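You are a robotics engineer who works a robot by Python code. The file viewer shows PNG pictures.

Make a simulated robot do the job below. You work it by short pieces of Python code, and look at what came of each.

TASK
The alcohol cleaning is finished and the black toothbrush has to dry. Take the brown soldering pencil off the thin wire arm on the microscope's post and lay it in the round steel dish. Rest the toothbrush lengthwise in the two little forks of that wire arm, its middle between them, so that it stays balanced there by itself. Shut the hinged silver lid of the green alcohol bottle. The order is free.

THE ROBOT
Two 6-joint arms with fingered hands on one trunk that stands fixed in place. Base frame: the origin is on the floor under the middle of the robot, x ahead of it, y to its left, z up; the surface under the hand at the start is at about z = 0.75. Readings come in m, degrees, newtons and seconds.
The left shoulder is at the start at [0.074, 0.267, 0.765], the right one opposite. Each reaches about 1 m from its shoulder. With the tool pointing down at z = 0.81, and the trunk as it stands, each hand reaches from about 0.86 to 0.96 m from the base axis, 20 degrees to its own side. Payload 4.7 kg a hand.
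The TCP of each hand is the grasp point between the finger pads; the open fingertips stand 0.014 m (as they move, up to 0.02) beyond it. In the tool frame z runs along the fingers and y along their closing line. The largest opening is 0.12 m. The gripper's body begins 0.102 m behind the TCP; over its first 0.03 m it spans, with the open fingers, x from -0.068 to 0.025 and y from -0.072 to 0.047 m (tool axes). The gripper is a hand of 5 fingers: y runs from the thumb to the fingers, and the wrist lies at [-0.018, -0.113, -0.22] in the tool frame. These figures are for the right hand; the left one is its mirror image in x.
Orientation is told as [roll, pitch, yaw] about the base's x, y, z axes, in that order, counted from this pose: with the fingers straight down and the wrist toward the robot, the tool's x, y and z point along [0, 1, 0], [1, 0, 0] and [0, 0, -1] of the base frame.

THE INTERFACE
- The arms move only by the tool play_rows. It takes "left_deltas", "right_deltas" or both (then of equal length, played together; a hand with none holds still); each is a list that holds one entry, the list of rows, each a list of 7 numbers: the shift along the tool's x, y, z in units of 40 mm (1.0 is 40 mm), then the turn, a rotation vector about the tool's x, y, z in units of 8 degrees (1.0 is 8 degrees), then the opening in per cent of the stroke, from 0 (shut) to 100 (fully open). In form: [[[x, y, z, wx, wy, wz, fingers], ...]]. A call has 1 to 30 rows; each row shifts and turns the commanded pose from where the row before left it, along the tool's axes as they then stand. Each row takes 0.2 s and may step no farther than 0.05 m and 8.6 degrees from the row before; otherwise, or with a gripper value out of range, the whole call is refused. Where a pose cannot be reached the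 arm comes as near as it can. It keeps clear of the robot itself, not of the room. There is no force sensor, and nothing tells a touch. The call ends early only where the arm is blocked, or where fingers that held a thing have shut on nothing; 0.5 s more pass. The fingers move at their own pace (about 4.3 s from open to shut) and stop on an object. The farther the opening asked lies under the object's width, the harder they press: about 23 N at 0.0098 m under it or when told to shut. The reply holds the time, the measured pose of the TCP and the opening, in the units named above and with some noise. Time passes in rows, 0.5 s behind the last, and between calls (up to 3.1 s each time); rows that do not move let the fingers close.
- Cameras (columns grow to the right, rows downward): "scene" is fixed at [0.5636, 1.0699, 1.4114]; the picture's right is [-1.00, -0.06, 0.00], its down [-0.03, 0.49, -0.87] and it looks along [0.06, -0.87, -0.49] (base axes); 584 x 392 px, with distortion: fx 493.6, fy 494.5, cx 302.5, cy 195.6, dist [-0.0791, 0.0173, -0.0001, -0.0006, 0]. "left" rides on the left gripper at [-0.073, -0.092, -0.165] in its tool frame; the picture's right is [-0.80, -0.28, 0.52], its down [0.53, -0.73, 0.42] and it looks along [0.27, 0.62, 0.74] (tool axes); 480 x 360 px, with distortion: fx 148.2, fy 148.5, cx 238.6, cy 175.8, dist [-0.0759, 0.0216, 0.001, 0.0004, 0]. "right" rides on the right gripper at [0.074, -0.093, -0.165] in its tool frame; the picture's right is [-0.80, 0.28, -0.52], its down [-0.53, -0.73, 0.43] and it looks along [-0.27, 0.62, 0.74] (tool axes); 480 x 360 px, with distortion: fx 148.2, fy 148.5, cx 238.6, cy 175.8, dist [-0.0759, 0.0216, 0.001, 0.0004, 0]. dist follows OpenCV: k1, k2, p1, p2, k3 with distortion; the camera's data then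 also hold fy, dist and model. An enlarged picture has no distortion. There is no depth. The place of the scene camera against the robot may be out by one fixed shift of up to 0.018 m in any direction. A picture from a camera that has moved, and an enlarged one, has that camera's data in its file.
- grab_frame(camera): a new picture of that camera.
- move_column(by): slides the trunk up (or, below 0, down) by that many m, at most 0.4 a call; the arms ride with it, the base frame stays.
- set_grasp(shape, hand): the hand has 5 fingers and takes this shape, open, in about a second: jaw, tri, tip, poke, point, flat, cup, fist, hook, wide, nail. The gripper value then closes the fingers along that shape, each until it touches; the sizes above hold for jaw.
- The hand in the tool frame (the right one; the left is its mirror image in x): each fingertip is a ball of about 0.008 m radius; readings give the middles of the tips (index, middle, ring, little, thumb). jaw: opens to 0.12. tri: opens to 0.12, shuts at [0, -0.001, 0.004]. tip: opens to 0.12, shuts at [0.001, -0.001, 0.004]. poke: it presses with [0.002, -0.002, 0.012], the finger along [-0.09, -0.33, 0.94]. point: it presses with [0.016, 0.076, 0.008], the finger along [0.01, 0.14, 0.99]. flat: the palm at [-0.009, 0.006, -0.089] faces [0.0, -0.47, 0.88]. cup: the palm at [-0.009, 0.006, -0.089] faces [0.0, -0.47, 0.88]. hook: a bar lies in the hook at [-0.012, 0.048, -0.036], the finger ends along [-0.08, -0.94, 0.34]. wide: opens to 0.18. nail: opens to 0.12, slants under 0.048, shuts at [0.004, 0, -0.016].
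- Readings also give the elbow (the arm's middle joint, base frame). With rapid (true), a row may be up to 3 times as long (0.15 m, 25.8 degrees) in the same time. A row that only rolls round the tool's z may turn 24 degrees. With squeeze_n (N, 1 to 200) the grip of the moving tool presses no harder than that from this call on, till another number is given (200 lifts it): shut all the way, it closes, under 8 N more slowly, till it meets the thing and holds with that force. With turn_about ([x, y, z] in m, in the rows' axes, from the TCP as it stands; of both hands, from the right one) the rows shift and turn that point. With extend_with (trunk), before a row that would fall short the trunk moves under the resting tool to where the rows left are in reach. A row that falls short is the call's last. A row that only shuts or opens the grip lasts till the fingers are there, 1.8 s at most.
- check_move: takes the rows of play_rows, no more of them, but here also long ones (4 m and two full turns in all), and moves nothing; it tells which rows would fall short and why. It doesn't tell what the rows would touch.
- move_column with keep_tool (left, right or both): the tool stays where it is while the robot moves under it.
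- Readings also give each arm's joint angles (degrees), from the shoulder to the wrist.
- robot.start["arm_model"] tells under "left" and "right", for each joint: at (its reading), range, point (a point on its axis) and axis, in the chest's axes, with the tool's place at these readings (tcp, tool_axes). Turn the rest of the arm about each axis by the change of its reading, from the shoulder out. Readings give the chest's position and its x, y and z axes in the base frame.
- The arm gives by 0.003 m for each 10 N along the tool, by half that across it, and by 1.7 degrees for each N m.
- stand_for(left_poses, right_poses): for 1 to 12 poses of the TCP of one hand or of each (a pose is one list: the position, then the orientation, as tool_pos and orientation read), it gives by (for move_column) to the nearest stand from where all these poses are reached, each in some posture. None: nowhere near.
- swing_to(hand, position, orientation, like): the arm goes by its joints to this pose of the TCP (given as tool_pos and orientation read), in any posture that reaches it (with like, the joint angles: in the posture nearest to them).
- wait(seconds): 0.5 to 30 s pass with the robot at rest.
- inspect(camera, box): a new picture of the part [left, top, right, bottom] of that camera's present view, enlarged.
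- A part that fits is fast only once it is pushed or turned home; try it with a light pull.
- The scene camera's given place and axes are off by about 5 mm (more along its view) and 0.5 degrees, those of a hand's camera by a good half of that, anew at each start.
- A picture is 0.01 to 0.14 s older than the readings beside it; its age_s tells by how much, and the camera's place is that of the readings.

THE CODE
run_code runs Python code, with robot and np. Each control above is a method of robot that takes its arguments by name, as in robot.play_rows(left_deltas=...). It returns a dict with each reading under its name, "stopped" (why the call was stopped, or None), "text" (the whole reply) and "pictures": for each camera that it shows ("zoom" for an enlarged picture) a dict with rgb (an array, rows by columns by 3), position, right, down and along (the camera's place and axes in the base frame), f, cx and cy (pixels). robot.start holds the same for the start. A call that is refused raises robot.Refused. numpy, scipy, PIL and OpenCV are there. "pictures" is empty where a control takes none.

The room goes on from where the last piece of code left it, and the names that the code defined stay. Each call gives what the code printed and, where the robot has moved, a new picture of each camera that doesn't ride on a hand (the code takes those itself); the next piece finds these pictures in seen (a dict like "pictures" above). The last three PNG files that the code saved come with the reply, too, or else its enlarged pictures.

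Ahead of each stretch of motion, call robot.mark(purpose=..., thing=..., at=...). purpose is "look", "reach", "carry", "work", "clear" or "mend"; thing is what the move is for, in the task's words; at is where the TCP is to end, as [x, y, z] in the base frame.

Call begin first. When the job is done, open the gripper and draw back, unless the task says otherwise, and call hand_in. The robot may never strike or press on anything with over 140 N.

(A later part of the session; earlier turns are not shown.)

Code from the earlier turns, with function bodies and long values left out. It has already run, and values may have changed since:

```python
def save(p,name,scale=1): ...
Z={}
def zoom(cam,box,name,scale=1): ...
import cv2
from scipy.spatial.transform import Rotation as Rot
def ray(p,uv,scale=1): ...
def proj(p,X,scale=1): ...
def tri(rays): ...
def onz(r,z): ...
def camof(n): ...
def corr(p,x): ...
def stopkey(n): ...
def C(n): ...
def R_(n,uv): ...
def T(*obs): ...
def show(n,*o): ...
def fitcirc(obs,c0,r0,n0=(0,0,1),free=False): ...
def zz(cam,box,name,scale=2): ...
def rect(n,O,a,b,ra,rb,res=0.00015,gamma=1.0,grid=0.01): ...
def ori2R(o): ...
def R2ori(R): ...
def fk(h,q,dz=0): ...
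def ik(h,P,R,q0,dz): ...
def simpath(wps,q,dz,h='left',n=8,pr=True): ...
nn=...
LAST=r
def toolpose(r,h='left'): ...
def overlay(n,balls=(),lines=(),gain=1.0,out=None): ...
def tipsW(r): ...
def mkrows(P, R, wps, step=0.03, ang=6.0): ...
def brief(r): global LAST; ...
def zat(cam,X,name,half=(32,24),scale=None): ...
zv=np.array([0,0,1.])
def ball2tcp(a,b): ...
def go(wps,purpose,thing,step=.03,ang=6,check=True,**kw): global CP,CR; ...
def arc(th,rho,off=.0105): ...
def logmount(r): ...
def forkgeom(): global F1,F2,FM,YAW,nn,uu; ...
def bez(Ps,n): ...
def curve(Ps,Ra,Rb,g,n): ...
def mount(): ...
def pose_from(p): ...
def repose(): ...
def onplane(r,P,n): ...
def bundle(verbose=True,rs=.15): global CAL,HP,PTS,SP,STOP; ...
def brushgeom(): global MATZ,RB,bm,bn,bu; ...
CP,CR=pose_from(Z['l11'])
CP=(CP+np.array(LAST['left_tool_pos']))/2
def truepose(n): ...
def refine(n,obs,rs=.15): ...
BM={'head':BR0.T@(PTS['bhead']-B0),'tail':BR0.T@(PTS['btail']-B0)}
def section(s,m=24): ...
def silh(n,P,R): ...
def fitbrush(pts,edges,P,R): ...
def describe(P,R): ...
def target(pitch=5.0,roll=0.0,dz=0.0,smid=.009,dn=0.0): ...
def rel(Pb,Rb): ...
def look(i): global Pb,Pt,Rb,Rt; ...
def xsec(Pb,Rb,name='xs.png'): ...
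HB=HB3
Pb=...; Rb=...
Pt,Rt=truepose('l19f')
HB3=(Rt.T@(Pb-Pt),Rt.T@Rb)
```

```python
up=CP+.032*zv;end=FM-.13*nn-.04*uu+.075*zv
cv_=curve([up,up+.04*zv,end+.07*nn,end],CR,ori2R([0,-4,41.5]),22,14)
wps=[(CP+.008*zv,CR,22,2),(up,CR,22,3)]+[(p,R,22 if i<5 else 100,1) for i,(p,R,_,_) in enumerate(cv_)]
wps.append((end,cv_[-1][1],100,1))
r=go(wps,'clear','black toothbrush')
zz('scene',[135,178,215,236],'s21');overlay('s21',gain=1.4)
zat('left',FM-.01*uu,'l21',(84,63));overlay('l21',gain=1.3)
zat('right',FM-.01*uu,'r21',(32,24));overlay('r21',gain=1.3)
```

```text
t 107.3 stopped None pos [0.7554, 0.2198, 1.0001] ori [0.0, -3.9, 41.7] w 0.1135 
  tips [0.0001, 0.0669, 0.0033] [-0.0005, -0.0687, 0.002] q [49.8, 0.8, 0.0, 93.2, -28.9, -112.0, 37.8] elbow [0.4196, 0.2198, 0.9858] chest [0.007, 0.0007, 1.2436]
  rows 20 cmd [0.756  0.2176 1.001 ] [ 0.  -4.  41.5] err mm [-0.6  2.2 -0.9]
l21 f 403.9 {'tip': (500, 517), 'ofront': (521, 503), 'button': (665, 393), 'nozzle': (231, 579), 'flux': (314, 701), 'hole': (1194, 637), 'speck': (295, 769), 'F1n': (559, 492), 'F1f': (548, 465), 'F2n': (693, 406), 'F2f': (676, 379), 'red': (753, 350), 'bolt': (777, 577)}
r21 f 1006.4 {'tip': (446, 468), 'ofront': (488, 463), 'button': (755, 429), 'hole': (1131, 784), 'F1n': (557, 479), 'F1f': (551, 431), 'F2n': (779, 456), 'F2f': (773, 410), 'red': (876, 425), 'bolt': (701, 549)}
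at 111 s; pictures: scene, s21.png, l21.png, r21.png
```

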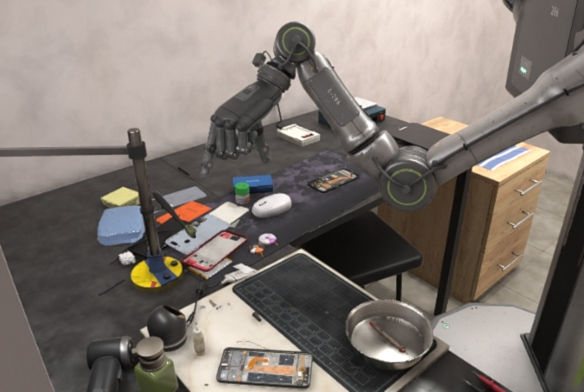

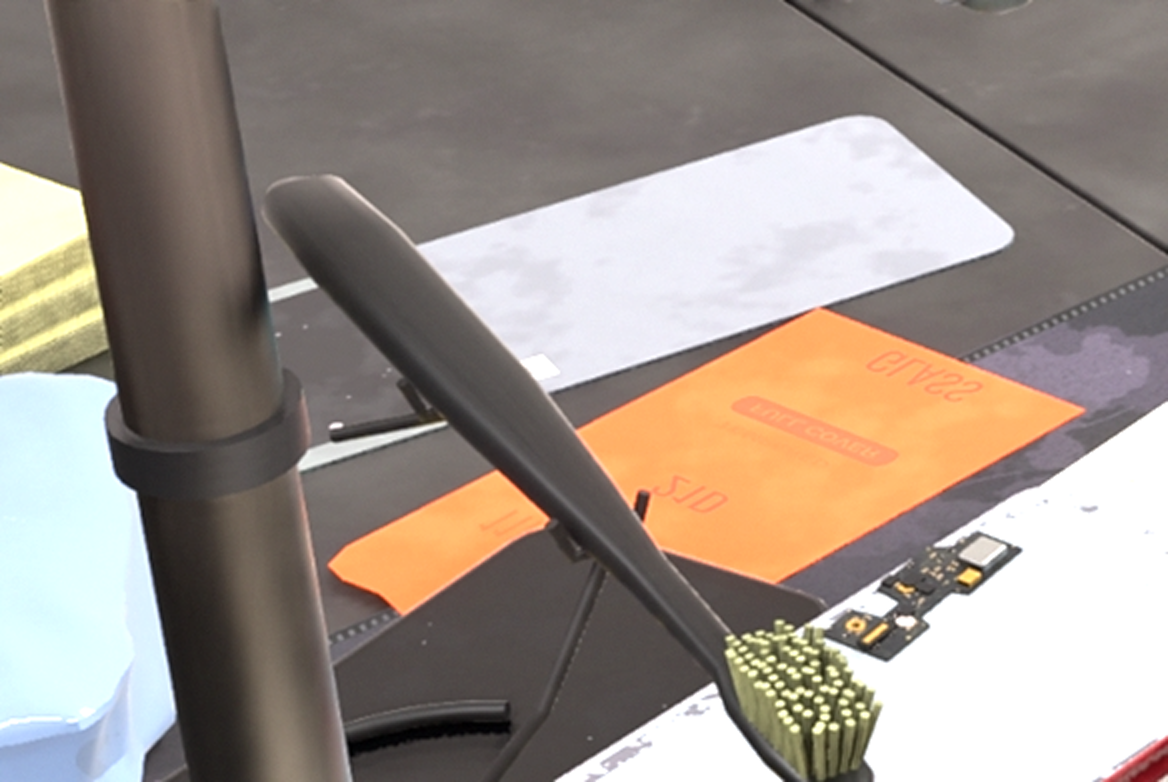

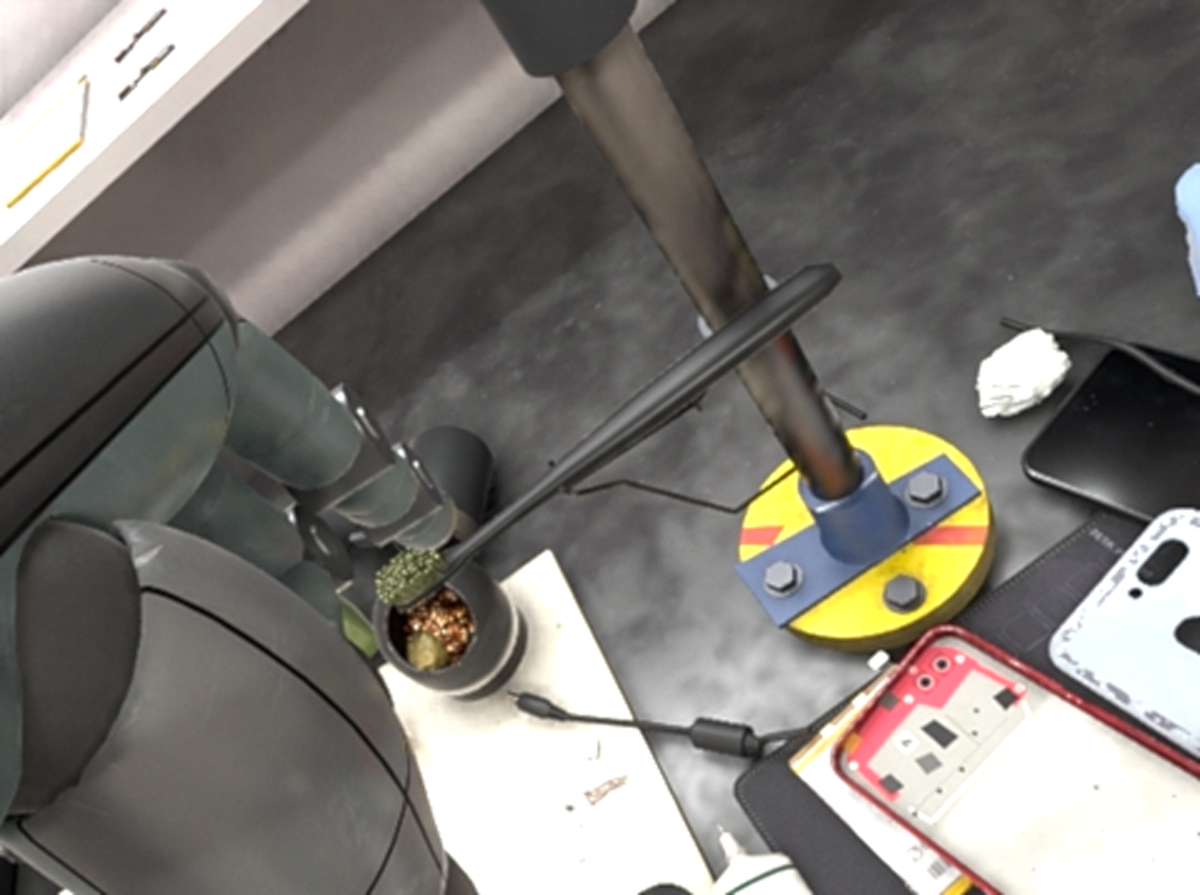

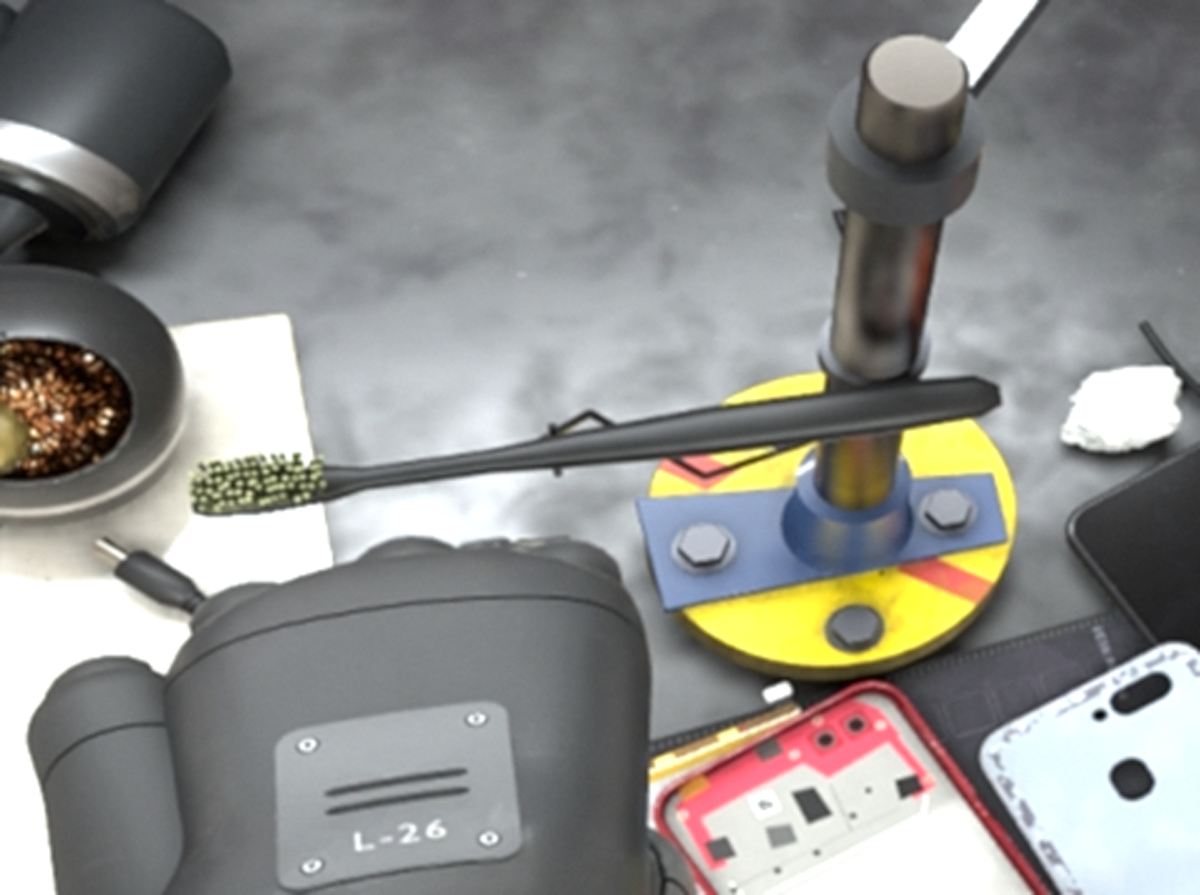

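```python
zz('scene',[163,204,208,234],'s22')
g=lambda n:cv2.cvtColor(np.array(Z[n]['rgb']).astype(np.uint8),cv2.COLOR_RGB2GRAY).astype(np.float32)[270:385,290:430]
print('bristle shift px',cv2.phaseCorrelate(g('s20'),g('s22')))
overlay('s21',[(Pb+Rb@BM[k],.0006) for k in BM]+[(Pb,.001)],silh('s21',Pb,Rb),gain=1.3)
zz('scene',[110,310,200,380],'s22b');zz('scene',[335,290,455,380],'s22d');
```

```text
bristle shift px ((0.00614790520104691, -0.012680974191930261), 0.9674806812295207)
at 115 s; pictures: s21.png, s22b.png, s22d.png
```

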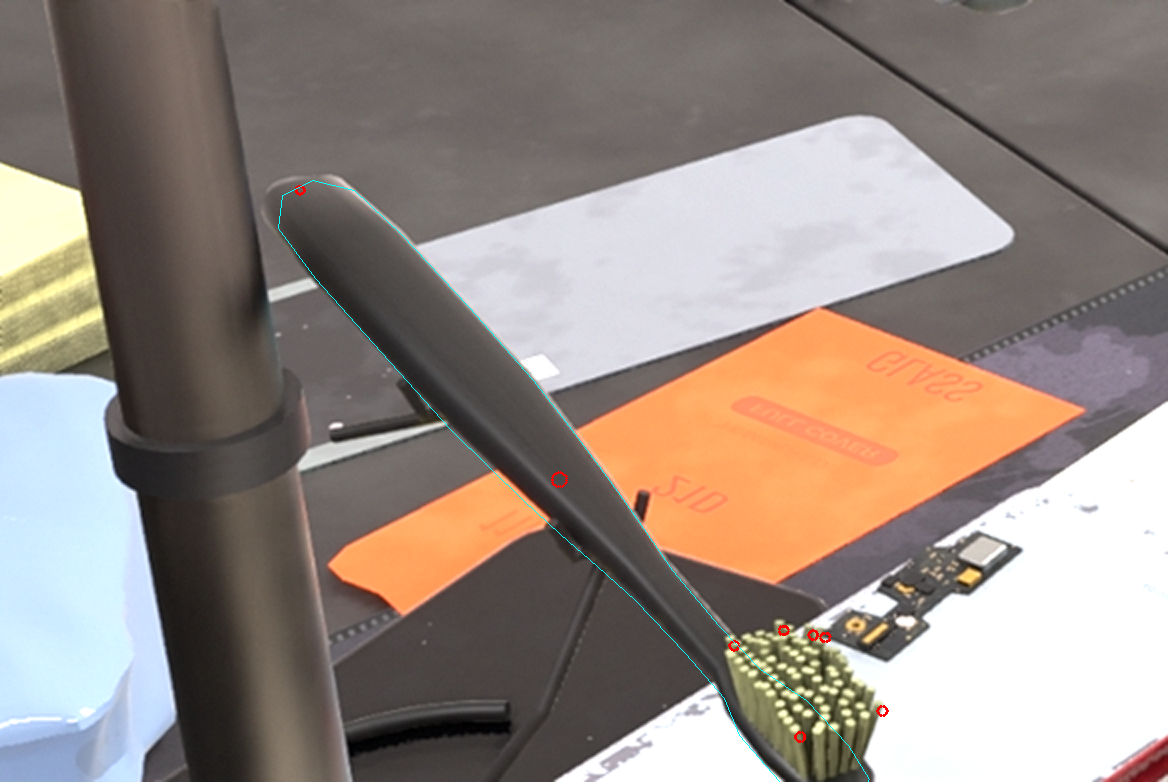

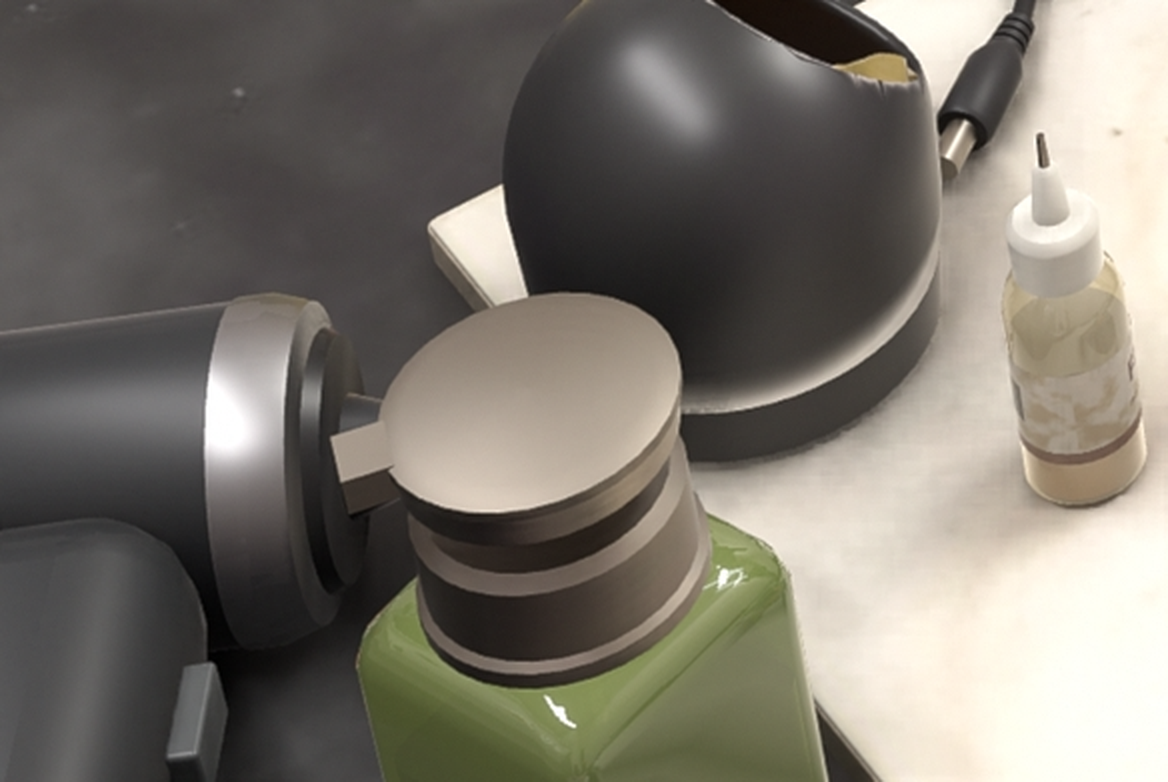

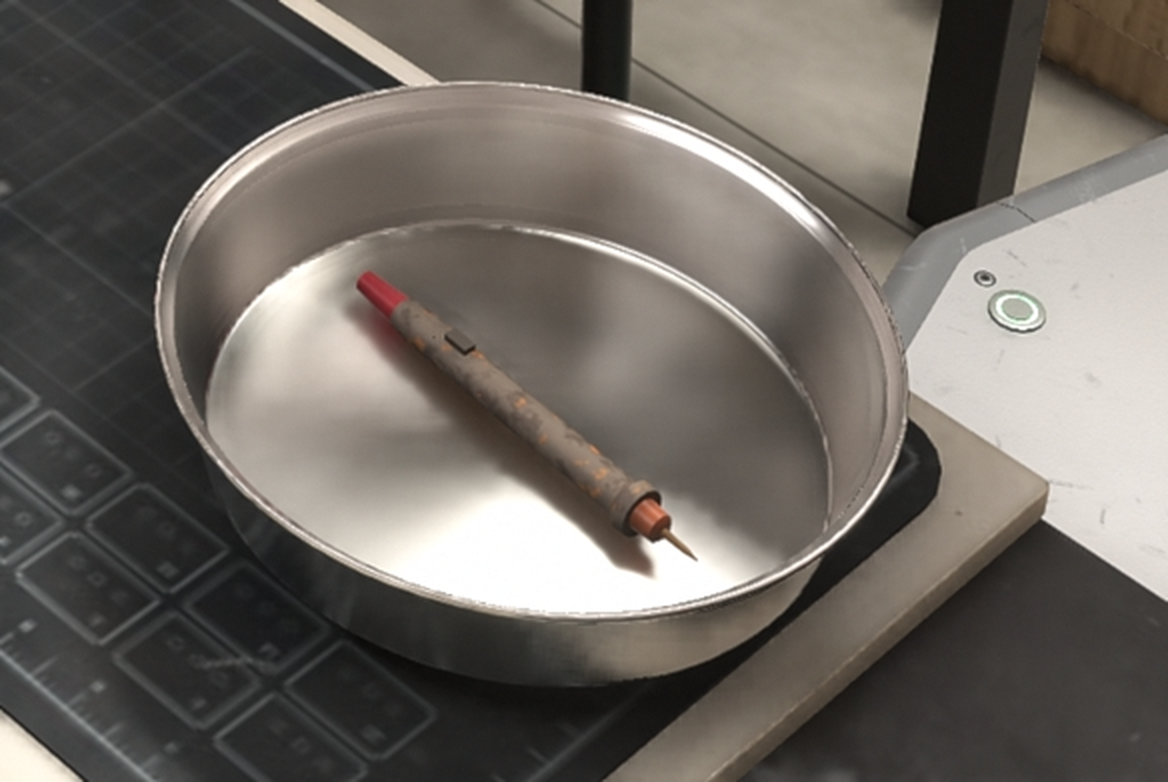

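Request:
hand_in()

```text
Handed in.
```

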